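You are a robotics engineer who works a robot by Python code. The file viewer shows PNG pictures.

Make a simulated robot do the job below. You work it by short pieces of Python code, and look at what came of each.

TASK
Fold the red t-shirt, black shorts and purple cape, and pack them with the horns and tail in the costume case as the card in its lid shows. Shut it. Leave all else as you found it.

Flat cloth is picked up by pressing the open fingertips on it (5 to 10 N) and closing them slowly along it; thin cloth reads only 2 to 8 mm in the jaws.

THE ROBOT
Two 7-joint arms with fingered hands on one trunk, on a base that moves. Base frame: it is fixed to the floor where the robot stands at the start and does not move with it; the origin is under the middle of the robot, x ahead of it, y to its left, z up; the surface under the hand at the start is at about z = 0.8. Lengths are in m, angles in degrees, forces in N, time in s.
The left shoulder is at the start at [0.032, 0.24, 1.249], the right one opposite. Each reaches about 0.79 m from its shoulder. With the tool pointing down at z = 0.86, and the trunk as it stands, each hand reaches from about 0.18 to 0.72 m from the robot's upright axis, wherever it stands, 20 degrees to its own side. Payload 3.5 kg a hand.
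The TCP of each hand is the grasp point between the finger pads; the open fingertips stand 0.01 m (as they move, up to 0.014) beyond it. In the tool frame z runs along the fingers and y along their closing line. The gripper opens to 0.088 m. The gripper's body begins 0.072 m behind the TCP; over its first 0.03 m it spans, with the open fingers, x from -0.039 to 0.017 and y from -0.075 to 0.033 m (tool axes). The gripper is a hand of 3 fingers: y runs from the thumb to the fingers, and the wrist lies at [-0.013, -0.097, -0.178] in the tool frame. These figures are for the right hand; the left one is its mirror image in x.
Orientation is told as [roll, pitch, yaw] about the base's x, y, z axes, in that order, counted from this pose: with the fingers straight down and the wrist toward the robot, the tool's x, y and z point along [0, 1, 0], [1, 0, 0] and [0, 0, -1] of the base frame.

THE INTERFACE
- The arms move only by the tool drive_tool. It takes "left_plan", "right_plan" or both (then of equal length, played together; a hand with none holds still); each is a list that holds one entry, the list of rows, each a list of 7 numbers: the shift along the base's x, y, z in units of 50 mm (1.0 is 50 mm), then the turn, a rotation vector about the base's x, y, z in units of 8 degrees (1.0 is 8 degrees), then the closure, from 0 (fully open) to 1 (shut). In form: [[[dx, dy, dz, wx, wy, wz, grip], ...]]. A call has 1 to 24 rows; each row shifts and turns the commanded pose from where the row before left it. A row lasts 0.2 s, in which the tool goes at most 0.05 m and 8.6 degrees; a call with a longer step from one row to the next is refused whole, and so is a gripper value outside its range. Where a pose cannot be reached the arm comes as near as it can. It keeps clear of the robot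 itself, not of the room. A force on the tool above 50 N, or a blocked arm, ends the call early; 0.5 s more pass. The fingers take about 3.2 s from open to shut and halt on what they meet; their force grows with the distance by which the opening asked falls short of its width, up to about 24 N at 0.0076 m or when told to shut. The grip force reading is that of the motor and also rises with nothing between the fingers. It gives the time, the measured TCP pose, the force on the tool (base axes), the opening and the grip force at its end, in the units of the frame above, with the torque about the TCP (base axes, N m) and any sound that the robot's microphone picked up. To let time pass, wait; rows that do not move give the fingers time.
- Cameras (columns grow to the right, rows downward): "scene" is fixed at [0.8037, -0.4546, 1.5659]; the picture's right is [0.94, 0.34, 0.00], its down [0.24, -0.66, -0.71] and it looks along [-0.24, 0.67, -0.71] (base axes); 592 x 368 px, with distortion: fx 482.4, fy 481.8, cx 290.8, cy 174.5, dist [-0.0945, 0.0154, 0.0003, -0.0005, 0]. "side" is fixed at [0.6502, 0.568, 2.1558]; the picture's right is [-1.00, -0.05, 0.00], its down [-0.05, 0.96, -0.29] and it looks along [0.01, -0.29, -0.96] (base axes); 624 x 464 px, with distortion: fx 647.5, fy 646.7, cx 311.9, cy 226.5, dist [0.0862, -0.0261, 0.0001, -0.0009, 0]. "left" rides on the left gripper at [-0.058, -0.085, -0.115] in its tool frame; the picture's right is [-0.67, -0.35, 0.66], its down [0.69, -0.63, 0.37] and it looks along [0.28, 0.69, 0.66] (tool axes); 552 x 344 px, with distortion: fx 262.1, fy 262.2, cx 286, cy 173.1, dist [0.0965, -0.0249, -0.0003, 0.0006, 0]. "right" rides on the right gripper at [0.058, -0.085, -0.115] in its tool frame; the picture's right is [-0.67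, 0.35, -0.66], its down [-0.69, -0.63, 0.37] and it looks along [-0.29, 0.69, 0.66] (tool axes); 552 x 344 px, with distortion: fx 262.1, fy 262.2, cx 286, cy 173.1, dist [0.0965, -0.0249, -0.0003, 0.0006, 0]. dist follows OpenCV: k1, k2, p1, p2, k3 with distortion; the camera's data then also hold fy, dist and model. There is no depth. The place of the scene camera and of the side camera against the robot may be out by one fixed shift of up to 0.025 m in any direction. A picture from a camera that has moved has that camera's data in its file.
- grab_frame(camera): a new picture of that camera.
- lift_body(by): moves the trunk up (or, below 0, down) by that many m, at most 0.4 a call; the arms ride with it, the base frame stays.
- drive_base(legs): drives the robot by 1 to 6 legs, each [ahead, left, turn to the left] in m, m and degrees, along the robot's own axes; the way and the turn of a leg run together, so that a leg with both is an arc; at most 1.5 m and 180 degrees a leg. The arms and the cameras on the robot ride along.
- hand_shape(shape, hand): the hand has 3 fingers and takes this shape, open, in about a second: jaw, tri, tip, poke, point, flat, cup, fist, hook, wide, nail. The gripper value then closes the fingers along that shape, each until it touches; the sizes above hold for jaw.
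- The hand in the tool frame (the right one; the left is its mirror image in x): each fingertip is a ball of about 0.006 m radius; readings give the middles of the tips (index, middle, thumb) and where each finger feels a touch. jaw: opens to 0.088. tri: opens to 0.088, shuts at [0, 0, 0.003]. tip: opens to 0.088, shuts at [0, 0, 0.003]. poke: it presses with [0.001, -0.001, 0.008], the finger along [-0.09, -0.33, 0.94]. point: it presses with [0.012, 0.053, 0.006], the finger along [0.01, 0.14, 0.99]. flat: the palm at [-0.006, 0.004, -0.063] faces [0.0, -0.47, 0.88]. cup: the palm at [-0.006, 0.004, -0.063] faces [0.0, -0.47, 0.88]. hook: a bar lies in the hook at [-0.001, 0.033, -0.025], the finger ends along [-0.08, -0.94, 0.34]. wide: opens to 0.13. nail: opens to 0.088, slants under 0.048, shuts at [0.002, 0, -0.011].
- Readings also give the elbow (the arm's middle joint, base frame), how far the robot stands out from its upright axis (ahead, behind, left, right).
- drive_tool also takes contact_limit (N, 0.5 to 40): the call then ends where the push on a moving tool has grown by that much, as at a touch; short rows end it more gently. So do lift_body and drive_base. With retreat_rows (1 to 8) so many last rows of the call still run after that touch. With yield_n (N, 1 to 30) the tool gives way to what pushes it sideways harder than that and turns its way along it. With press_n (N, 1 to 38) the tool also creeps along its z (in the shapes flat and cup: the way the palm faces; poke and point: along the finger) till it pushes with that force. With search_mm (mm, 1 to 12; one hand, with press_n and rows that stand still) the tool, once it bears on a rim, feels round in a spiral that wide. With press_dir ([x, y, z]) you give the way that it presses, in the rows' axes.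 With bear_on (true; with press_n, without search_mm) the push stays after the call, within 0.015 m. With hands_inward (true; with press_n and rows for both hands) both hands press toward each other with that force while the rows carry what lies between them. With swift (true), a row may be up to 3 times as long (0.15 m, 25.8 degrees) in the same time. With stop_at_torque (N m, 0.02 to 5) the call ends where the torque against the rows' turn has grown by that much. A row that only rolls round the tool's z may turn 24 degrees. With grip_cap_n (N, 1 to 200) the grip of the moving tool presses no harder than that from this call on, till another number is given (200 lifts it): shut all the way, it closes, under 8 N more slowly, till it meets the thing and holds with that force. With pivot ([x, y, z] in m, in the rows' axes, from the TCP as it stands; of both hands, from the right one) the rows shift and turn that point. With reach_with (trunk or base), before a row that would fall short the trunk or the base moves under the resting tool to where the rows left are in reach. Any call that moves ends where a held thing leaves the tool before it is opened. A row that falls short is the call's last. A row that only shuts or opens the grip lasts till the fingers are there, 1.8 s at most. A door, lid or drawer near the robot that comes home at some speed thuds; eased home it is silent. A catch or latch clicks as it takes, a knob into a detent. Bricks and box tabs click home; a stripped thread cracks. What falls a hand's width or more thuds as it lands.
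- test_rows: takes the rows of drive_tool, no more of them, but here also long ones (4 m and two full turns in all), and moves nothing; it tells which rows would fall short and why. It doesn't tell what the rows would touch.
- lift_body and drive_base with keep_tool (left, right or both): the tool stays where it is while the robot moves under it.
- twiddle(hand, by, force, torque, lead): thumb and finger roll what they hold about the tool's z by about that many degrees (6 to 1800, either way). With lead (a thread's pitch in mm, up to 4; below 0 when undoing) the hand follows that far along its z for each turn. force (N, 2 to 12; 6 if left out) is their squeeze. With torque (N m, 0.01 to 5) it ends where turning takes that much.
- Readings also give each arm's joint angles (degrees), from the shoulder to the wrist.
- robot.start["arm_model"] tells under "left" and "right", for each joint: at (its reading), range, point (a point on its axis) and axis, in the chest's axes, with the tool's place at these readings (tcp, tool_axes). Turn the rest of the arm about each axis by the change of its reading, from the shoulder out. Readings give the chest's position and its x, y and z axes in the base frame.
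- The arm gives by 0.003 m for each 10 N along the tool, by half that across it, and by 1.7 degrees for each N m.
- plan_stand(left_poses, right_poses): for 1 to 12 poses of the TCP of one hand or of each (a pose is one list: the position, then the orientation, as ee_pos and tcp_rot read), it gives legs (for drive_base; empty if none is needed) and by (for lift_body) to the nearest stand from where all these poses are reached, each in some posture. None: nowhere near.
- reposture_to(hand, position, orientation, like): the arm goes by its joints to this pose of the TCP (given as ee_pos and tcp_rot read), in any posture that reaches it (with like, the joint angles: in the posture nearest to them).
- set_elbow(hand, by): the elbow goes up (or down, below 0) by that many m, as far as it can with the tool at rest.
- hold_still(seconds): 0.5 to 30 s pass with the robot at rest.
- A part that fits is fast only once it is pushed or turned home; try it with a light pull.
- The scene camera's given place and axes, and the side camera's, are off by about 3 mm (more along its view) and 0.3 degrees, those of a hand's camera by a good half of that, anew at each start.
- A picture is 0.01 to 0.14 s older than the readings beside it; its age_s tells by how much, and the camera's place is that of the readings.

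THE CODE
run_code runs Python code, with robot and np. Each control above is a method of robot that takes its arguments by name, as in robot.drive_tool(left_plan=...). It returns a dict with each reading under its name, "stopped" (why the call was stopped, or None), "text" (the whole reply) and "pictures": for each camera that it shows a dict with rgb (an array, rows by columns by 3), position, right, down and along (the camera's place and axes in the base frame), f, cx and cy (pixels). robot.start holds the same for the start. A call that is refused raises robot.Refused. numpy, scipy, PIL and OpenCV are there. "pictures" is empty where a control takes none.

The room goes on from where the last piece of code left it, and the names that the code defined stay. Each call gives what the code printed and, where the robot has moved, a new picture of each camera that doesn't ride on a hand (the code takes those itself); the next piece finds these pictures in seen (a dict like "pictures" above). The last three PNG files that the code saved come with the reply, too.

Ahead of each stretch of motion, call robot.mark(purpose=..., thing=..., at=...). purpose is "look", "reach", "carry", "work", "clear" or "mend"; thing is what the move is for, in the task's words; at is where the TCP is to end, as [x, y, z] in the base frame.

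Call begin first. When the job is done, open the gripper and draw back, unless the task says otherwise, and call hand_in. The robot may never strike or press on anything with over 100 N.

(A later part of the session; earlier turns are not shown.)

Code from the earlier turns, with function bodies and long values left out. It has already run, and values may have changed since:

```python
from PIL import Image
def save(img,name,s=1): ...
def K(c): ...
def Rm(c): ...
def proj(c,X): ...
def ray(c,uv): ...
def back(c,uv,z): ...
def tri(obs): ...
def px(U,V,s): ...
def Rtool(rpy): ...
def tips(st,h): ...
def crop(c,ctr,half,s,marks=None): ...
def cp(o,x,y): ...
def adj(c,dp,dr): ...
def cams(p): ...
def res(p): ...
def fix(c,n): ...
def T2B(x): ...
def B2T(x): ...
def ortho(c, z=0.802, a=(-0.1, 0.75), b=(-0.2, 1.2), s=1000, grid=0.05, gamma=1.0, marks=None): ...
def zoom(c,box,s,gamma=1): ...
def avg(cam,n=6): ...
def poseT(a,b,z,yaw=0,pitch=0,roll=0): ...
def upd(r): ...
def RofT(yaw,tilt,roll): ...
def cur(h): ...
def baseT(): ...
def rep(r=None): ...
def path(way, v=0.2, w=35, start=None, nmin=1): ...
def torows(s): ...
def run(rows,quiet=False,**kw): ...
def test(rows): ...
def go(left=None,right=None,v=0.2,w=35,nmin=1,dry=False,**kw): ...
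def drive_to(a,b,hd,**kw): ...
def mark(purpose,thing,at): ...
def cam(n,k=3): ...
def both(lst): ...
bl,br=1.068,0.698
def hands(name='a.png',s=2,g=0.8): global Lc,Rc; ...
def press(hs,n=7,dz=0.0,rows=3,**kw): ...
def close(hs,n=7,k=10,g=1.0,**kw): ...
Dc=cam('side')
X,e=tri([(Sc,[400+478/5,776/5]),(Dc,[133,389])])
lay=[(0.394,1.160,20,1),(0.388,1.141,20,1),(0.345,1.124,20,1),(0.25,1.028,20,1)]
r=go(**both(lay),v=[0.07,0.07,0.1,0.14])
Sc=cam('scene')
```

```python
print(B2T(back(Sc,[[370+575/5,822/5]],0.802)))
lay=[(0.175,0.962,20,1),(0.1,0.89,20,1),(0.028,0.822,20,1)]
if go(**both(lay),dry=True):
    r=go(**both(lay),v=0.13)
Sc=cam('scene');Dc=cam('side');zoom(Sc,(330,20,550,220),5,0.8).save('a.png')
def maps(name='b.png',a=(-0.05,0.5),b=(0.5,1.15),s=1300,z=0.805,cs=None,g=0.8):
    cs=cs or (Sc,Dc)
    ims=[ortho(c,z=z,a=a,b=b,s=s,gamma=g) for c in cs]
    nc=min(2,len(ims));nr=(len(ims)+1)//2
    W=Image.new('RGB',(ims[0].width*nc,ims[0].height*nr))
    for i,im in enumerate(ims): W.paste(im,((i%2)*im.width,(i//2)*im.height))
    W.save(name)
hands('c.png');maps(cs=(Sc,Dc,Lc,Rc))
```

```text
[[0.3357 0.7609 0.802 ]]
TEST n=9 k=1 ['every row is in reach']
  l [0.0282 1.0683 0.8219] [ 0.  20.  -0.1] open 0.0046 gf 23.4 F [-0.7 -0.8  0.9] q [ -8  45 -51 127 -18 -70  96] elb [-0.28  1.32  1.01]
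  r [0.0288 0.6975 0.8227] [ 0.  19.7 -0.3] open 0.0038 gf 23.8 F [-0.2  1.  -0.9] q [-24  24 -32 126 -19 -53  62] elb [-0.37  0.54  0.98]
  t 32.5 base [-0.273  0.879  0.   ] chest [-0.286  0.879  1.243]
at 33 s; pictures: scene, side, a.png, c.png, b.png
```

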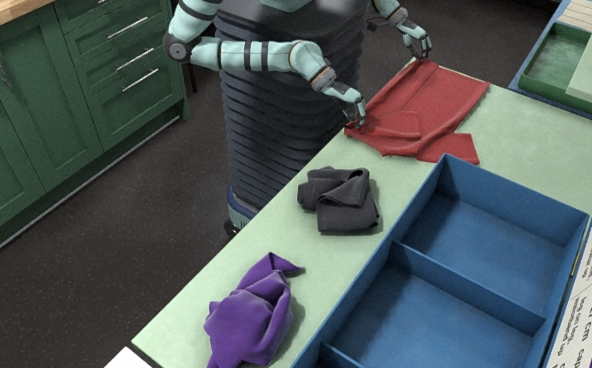

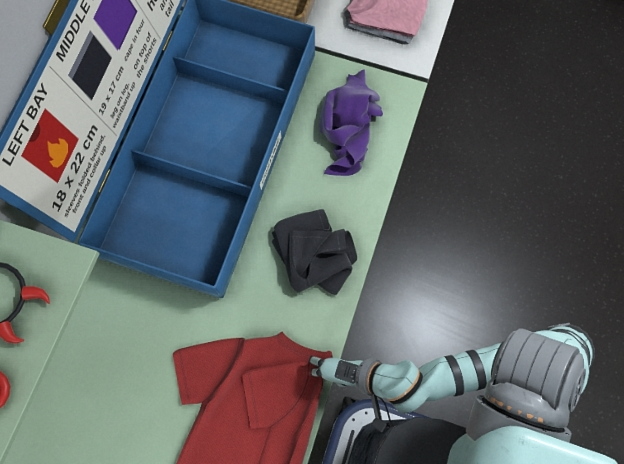

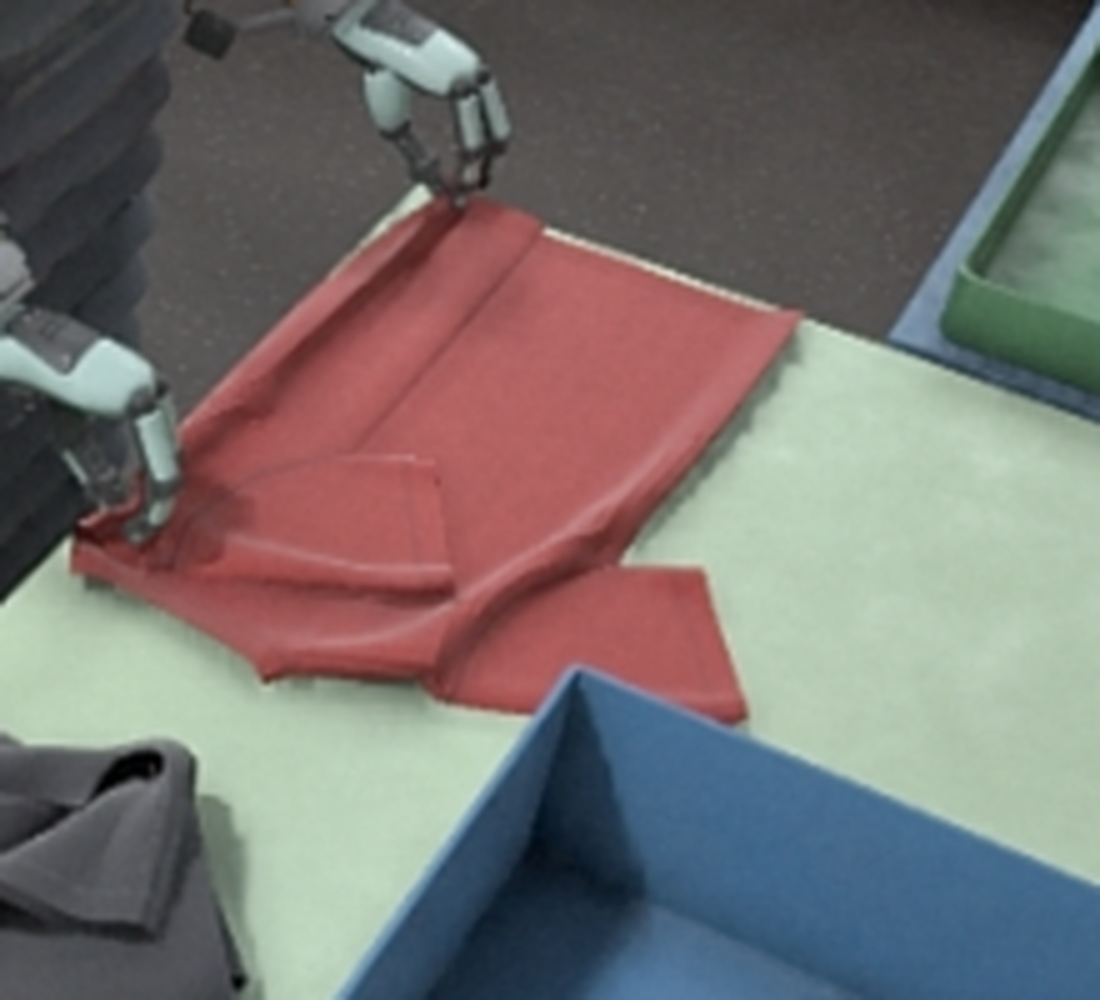

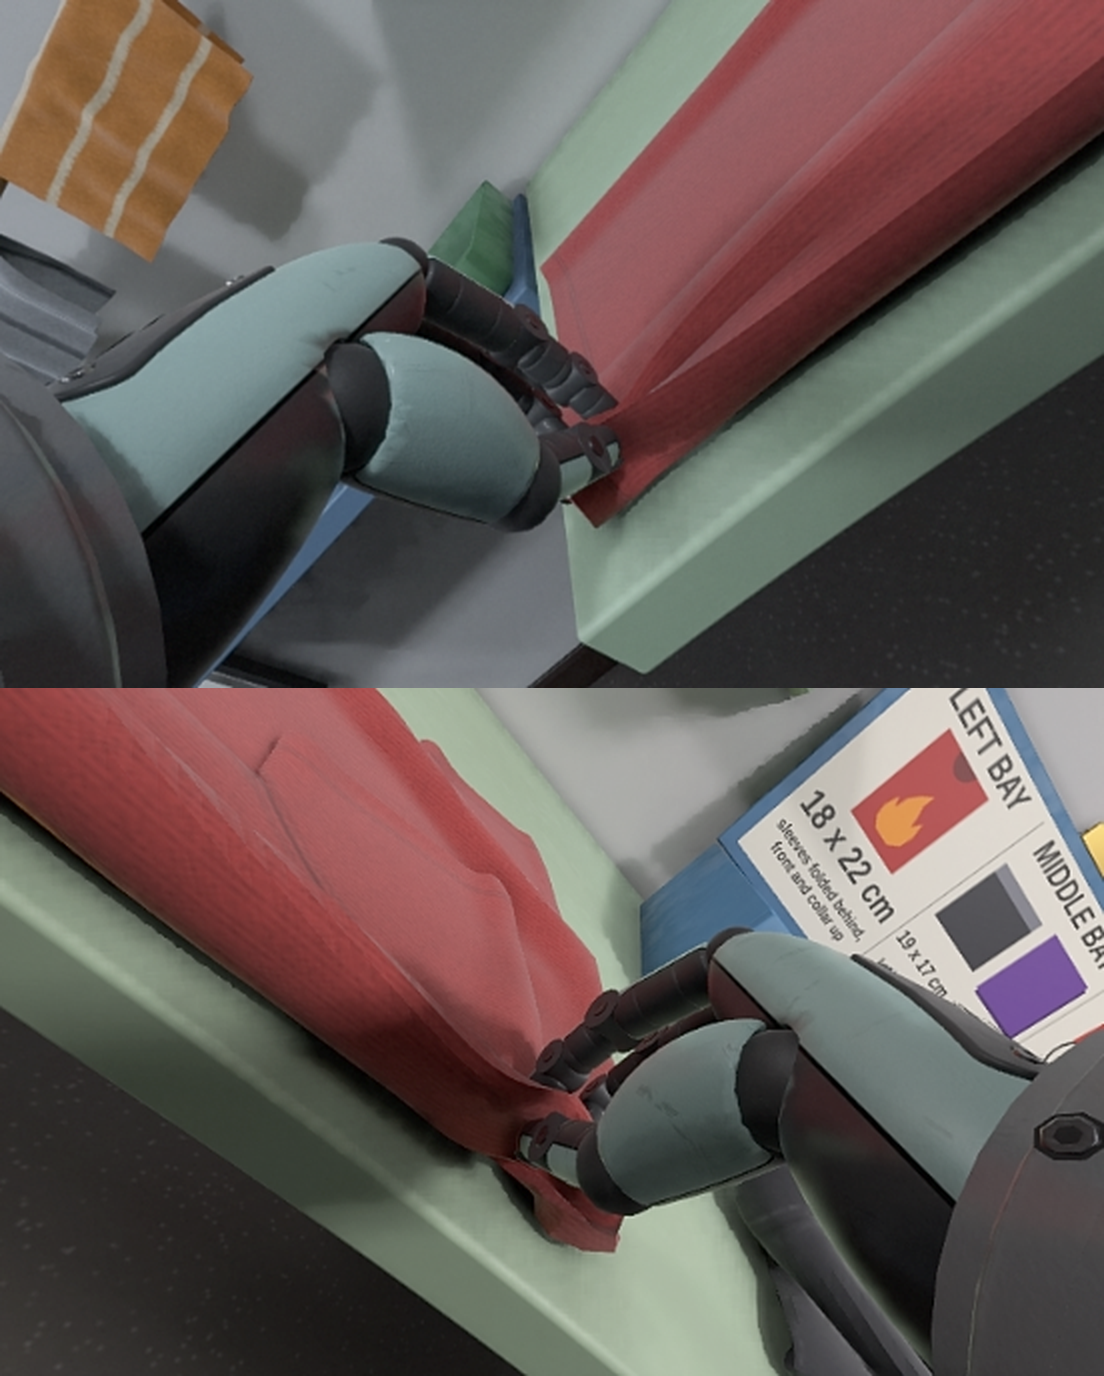

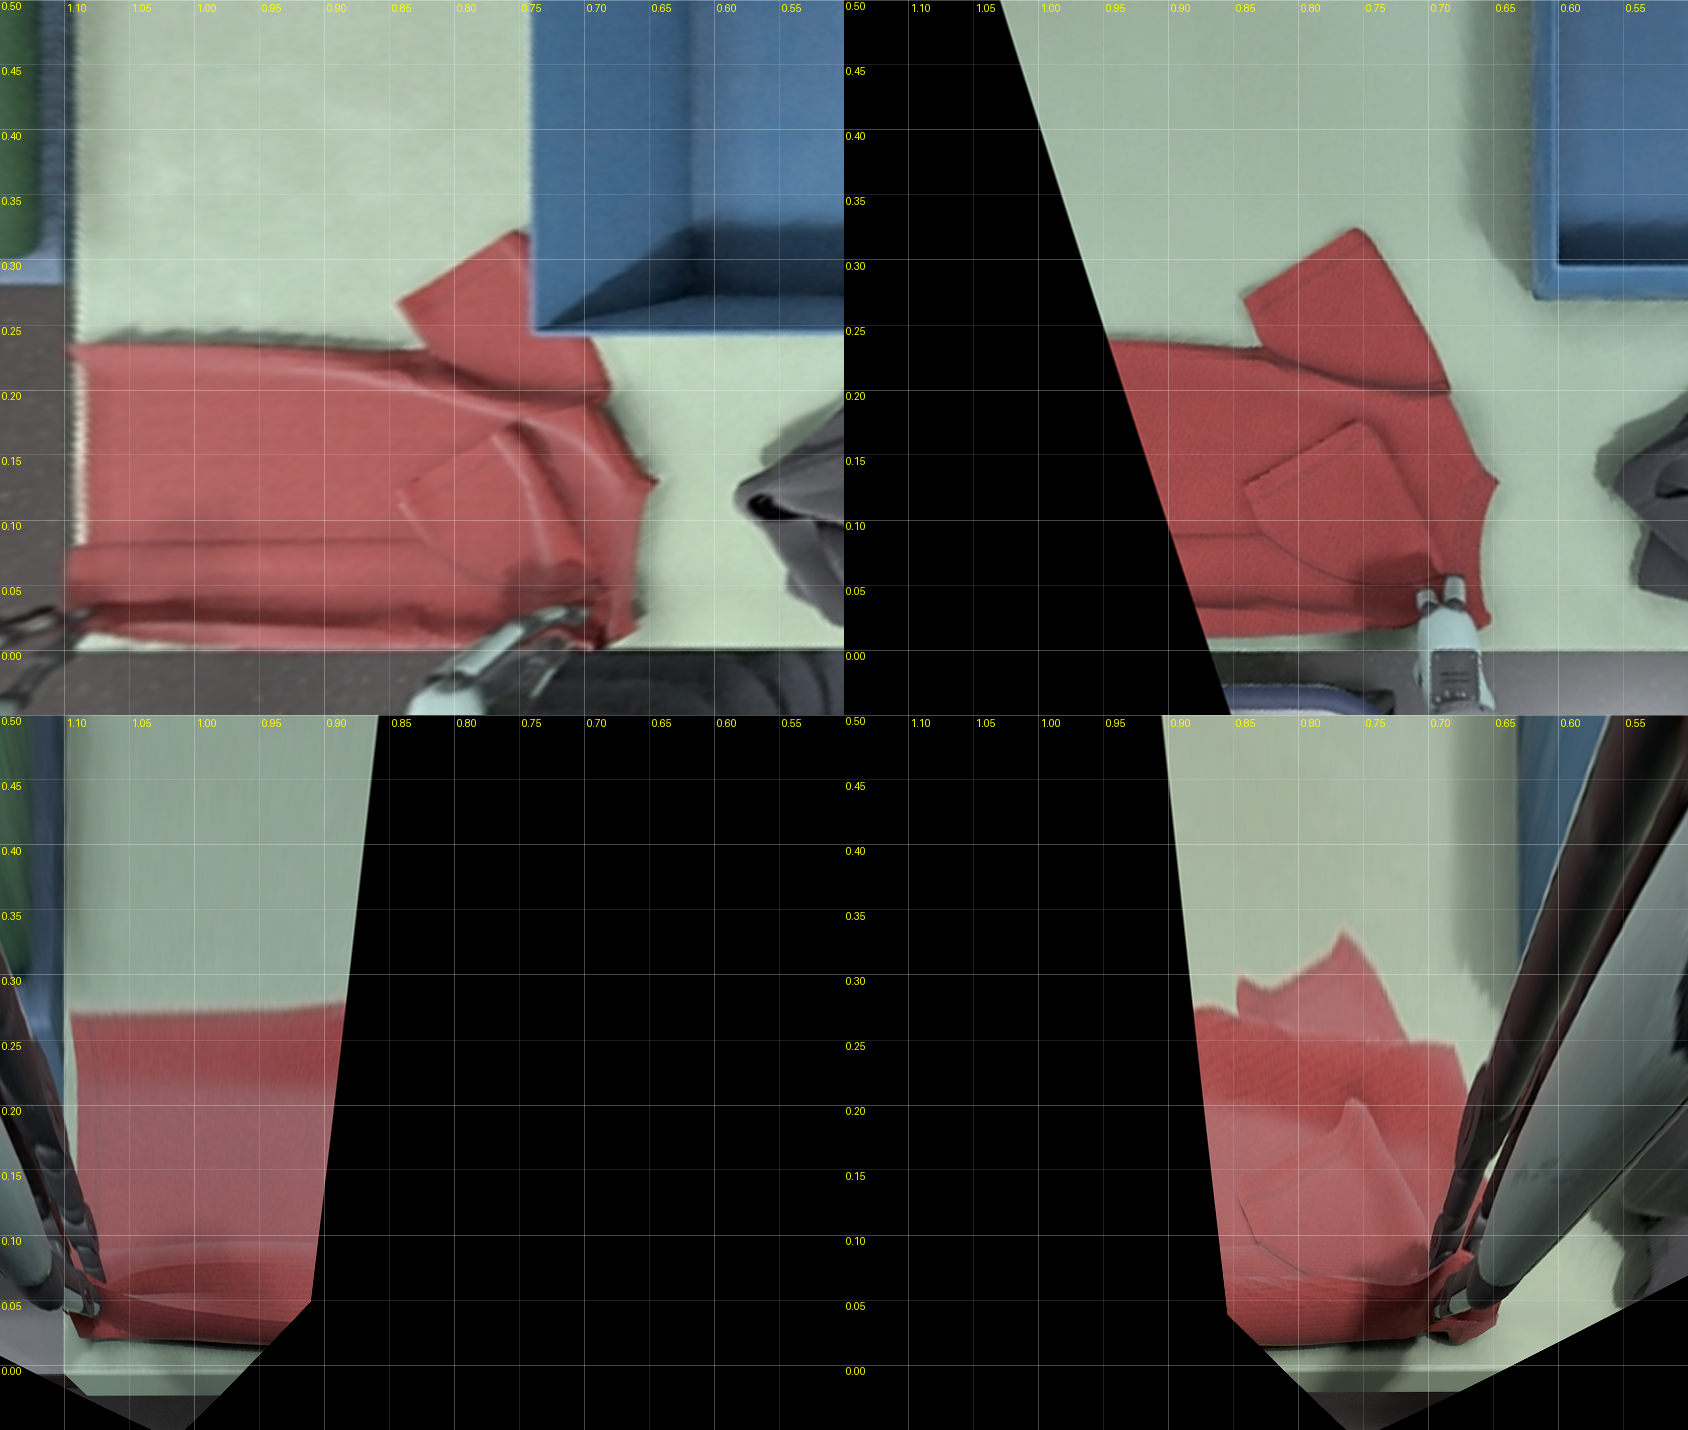

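```python
lay=[(0.006,0.819,30,1)]
if go(**both(lay),dry=True):
    r=go(**both(lay),v=0.05,w=15)
Sc=cam('scene');Dc=cam('side');zoom(Sc,(330,20,550,220),5,0.8).save('a.png')
maps()
```

```text
TEST n=3 k=1 ['every row is in reach']
  l [0.0056 1.0676 0.8197] [ 0.  30.2 -0.1] open 0.0043 gf 23.9 F [ 0.5 -0.8  1.6] q [-14  44 -54 123 -43 -66 108] elb [-0.32  1.31  1.02]
  r [0.0055 0.698  0.8194] [-0.1 30.2  0.1] open 0.0038 gf 25.1 F [ 0.5  1.2 -0.6] q [-34  20 -30 122 -51 -33  75] elb [-0.41  0.56  1.  ]
  t 34.1 base [-0.273  0.879  0.   ] chest [-0.286  0.879  1.243]
at 34 s; pictures: scene, side, a.png, b.png
```

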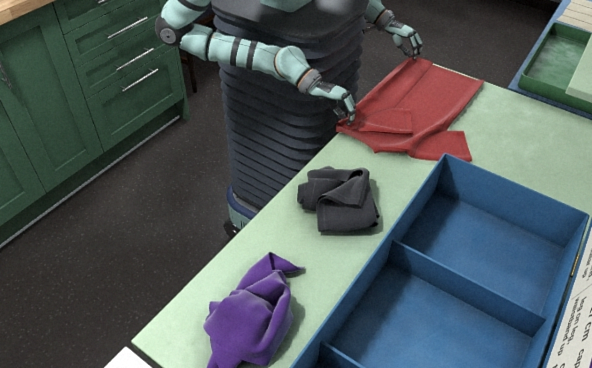

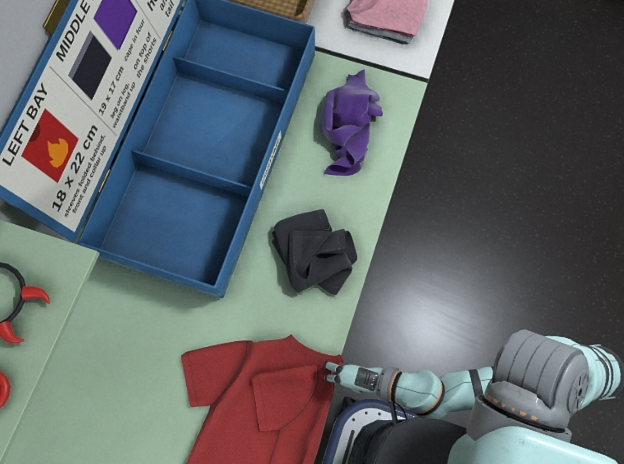

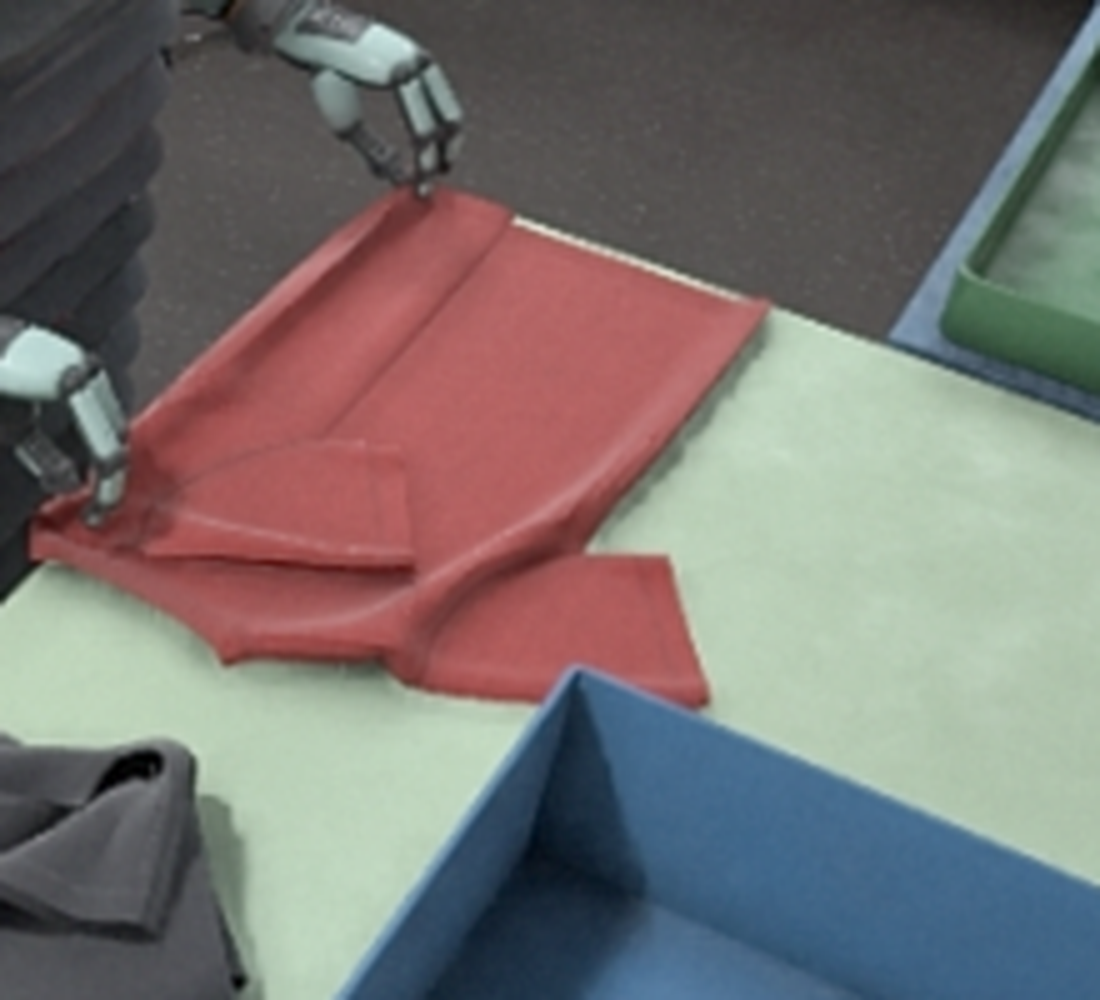

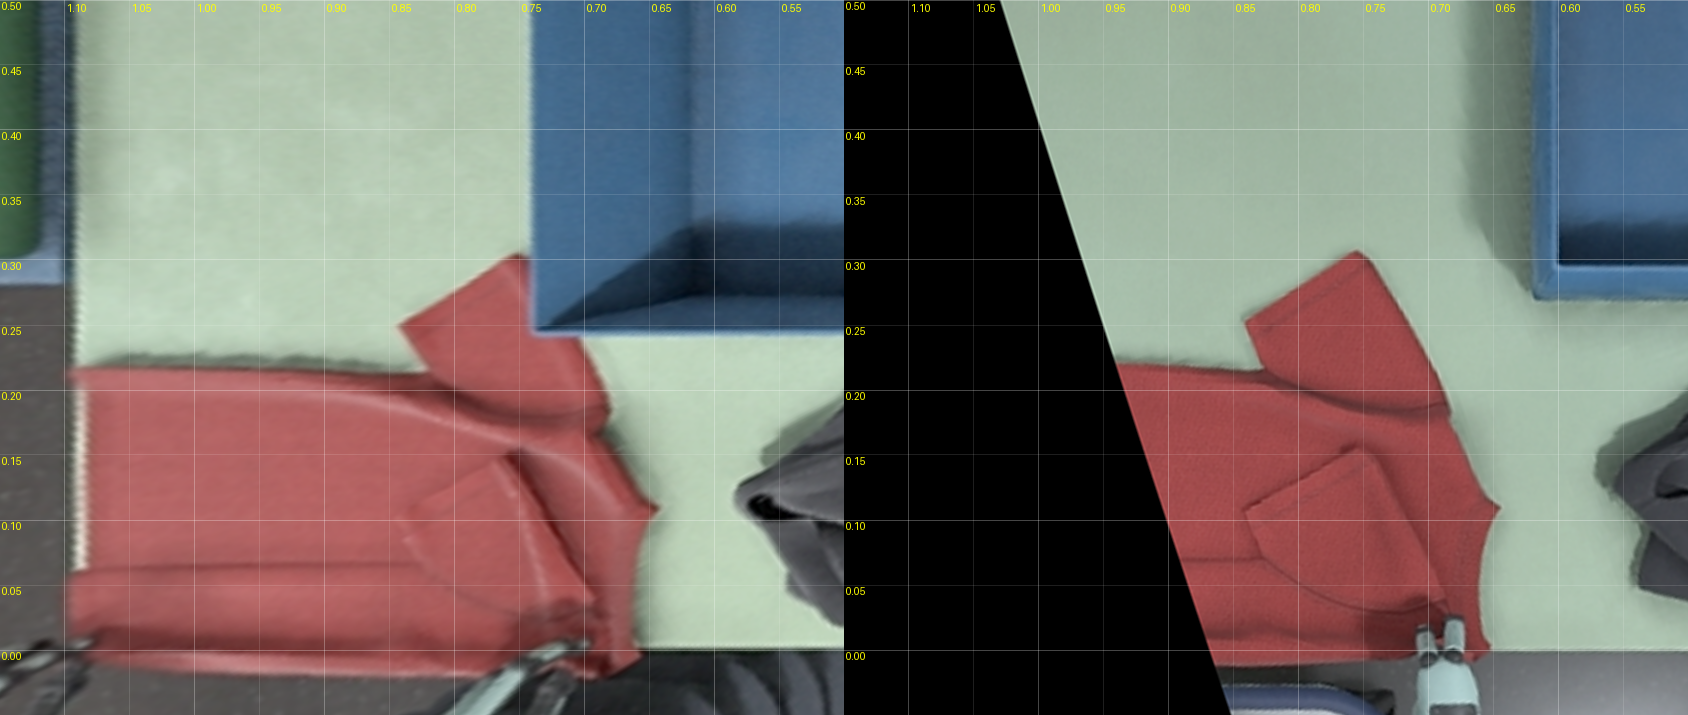

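```python
mark('mend','red t-shirt',[0.055,br,0.819])
r=go(**both([(0.055,0.819,30,1)]),v=0.04,w=15)
Sc=cam('scene');Dc=cam('side');zoom(Sc,(330,20,550,220),5,0.8).save('a.png')
maps();hands('c.png')
```

```text
l [0.0551 1.0681 0.819 ] [ 0.  30.2  0. ] open 0.0043 gf 24.2 F [0.2 0.2 1.8] q [ -7  42 -52 120 -36 -64 104] elb [-0.28  1.3   1.  ]
  r [0.0552 0.6973 0.8188] [-0.2 30.1  0.1] open 0.0038 gf 24.3 F [-0.4  1.3 -0.6] q [-24  20 -29 118 -39 -37  70] elb [-0.37  0.56  0.98]
  t 36.1 base [-0.273  0.879  0.   ] chest [-0.286  0.879  1.243]
at 36 s; pictures: scene, side, a.png, b.png, c.png
```

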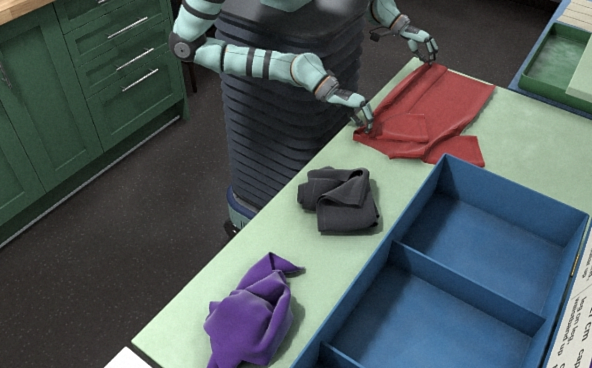

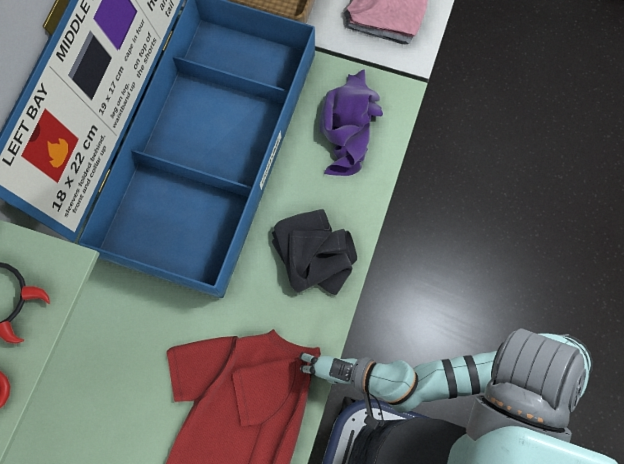

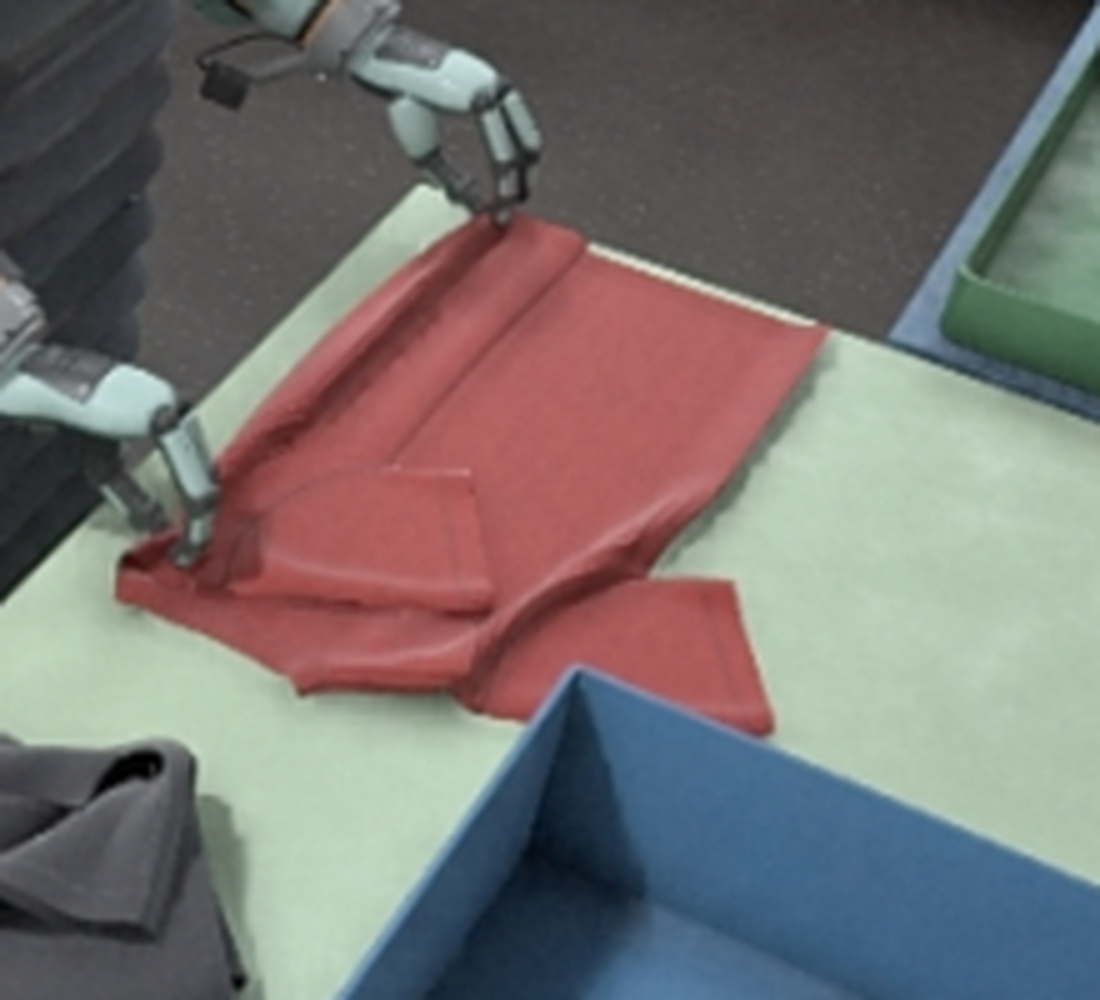

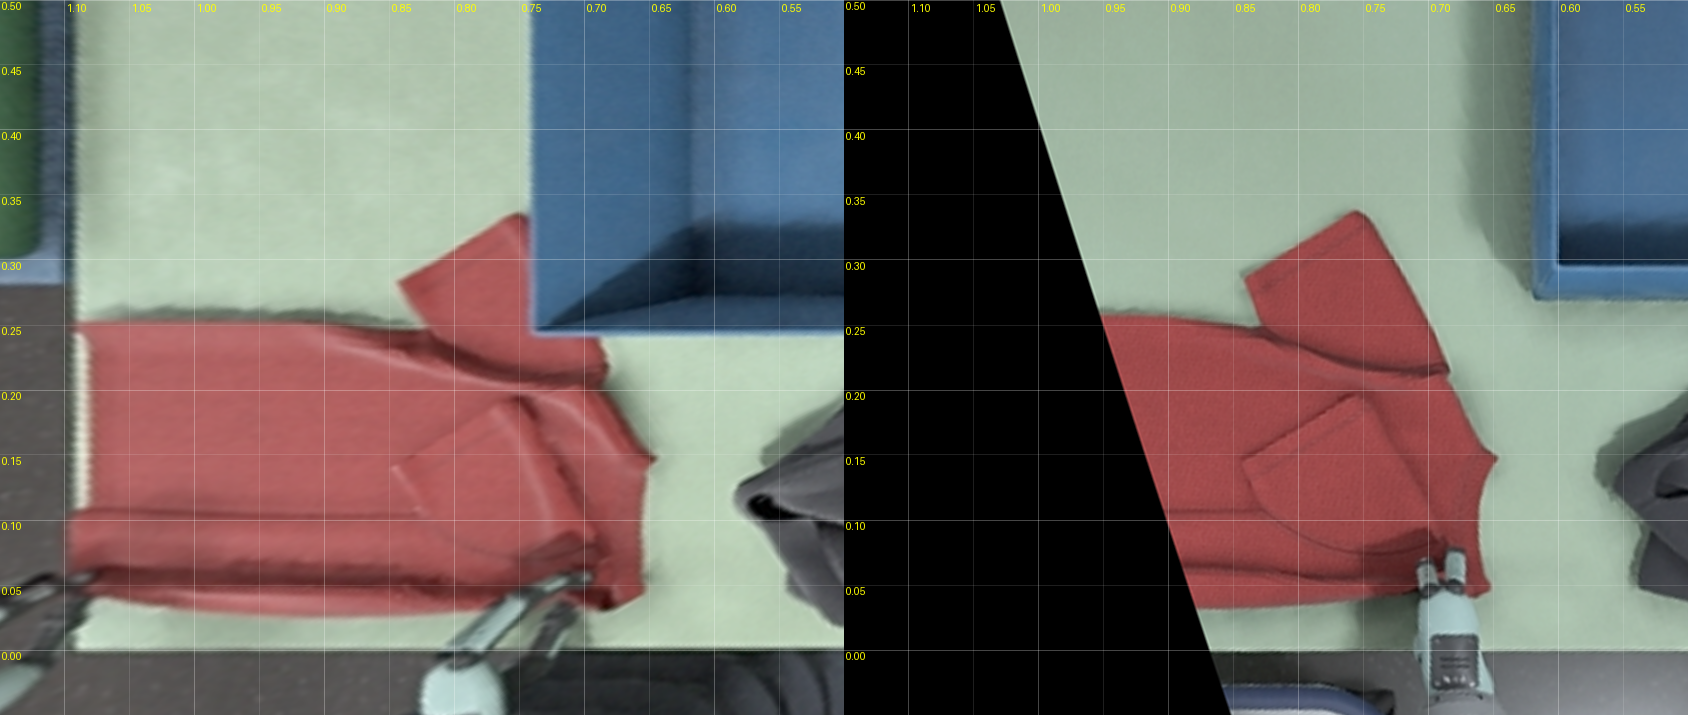

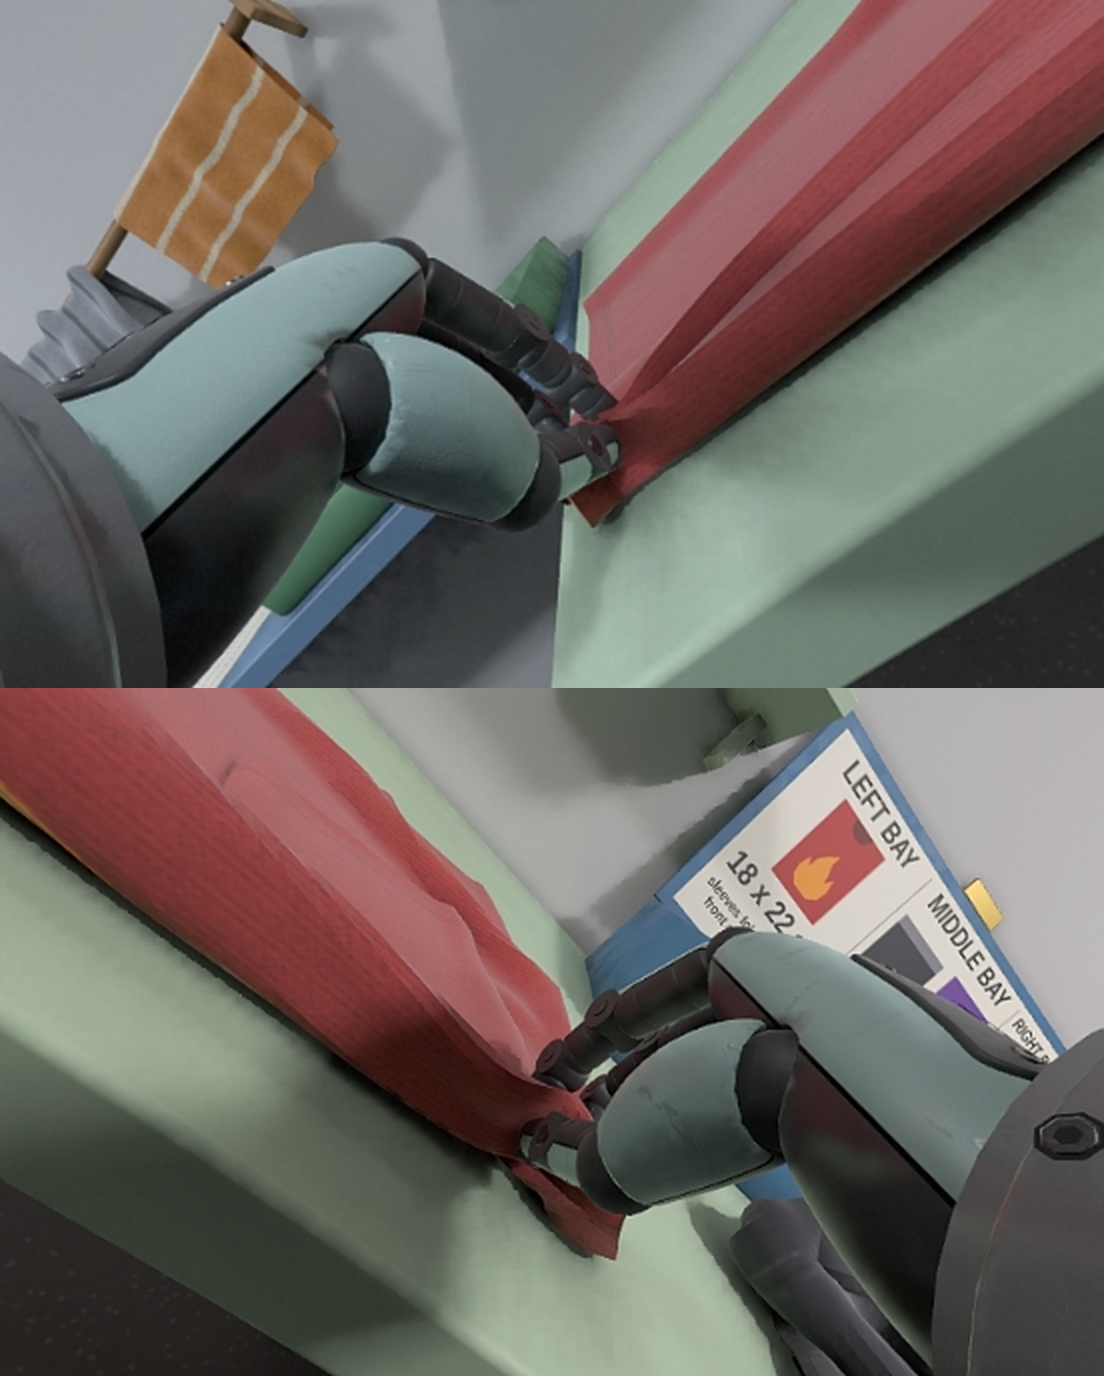

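```python
mark('clear','red t-shirt',[0.08,br,0.9])
r=go(**both([(0.046,0.824,30,0.65)]),v=0.05,nmin=4,quiet=True)
r=go(left=[(0.04,bl,0.86,0,25,0,.6),(0.14,bl,0.92,0,5,0,.55)],right=[(0.04,br,0.86,0,25,0,.6),(0.16,0.72,0.92,0,5,0,.55)],v=0.15)
Sc=cam('scene');Dc=cam('side');zoom(Sc,(330,20,550,220),5,0.8).save('a.png')
hands('c.png');maps(cs=(Sc,Dc,Lc,Rc))
```

```text
l [0.1409 1.0677 0.9184] [ 0.   4.9 -0.3] open 0.0381 gf 0.1 F [ 0.8 -0.1  0. ] q [  16   39  -32  128   41 -100   80] elb [-0.15  1.29  1.01]
  r [0.1602 0.7197 0.9194] [ 0.   4.8 -0.2] open 0.0378 gf 0.1 F [-0.8  1.3 -1.2] q [  11   14  -20  122   31 -105   60] elb [-0.17  0.58  0.95]
  t 39.9 base [-0.273  0.879  0.   ] chest [-0.284  0.879  1.243]
at 40 s; pictures: scene, side, a.png, c.png, b.png
```

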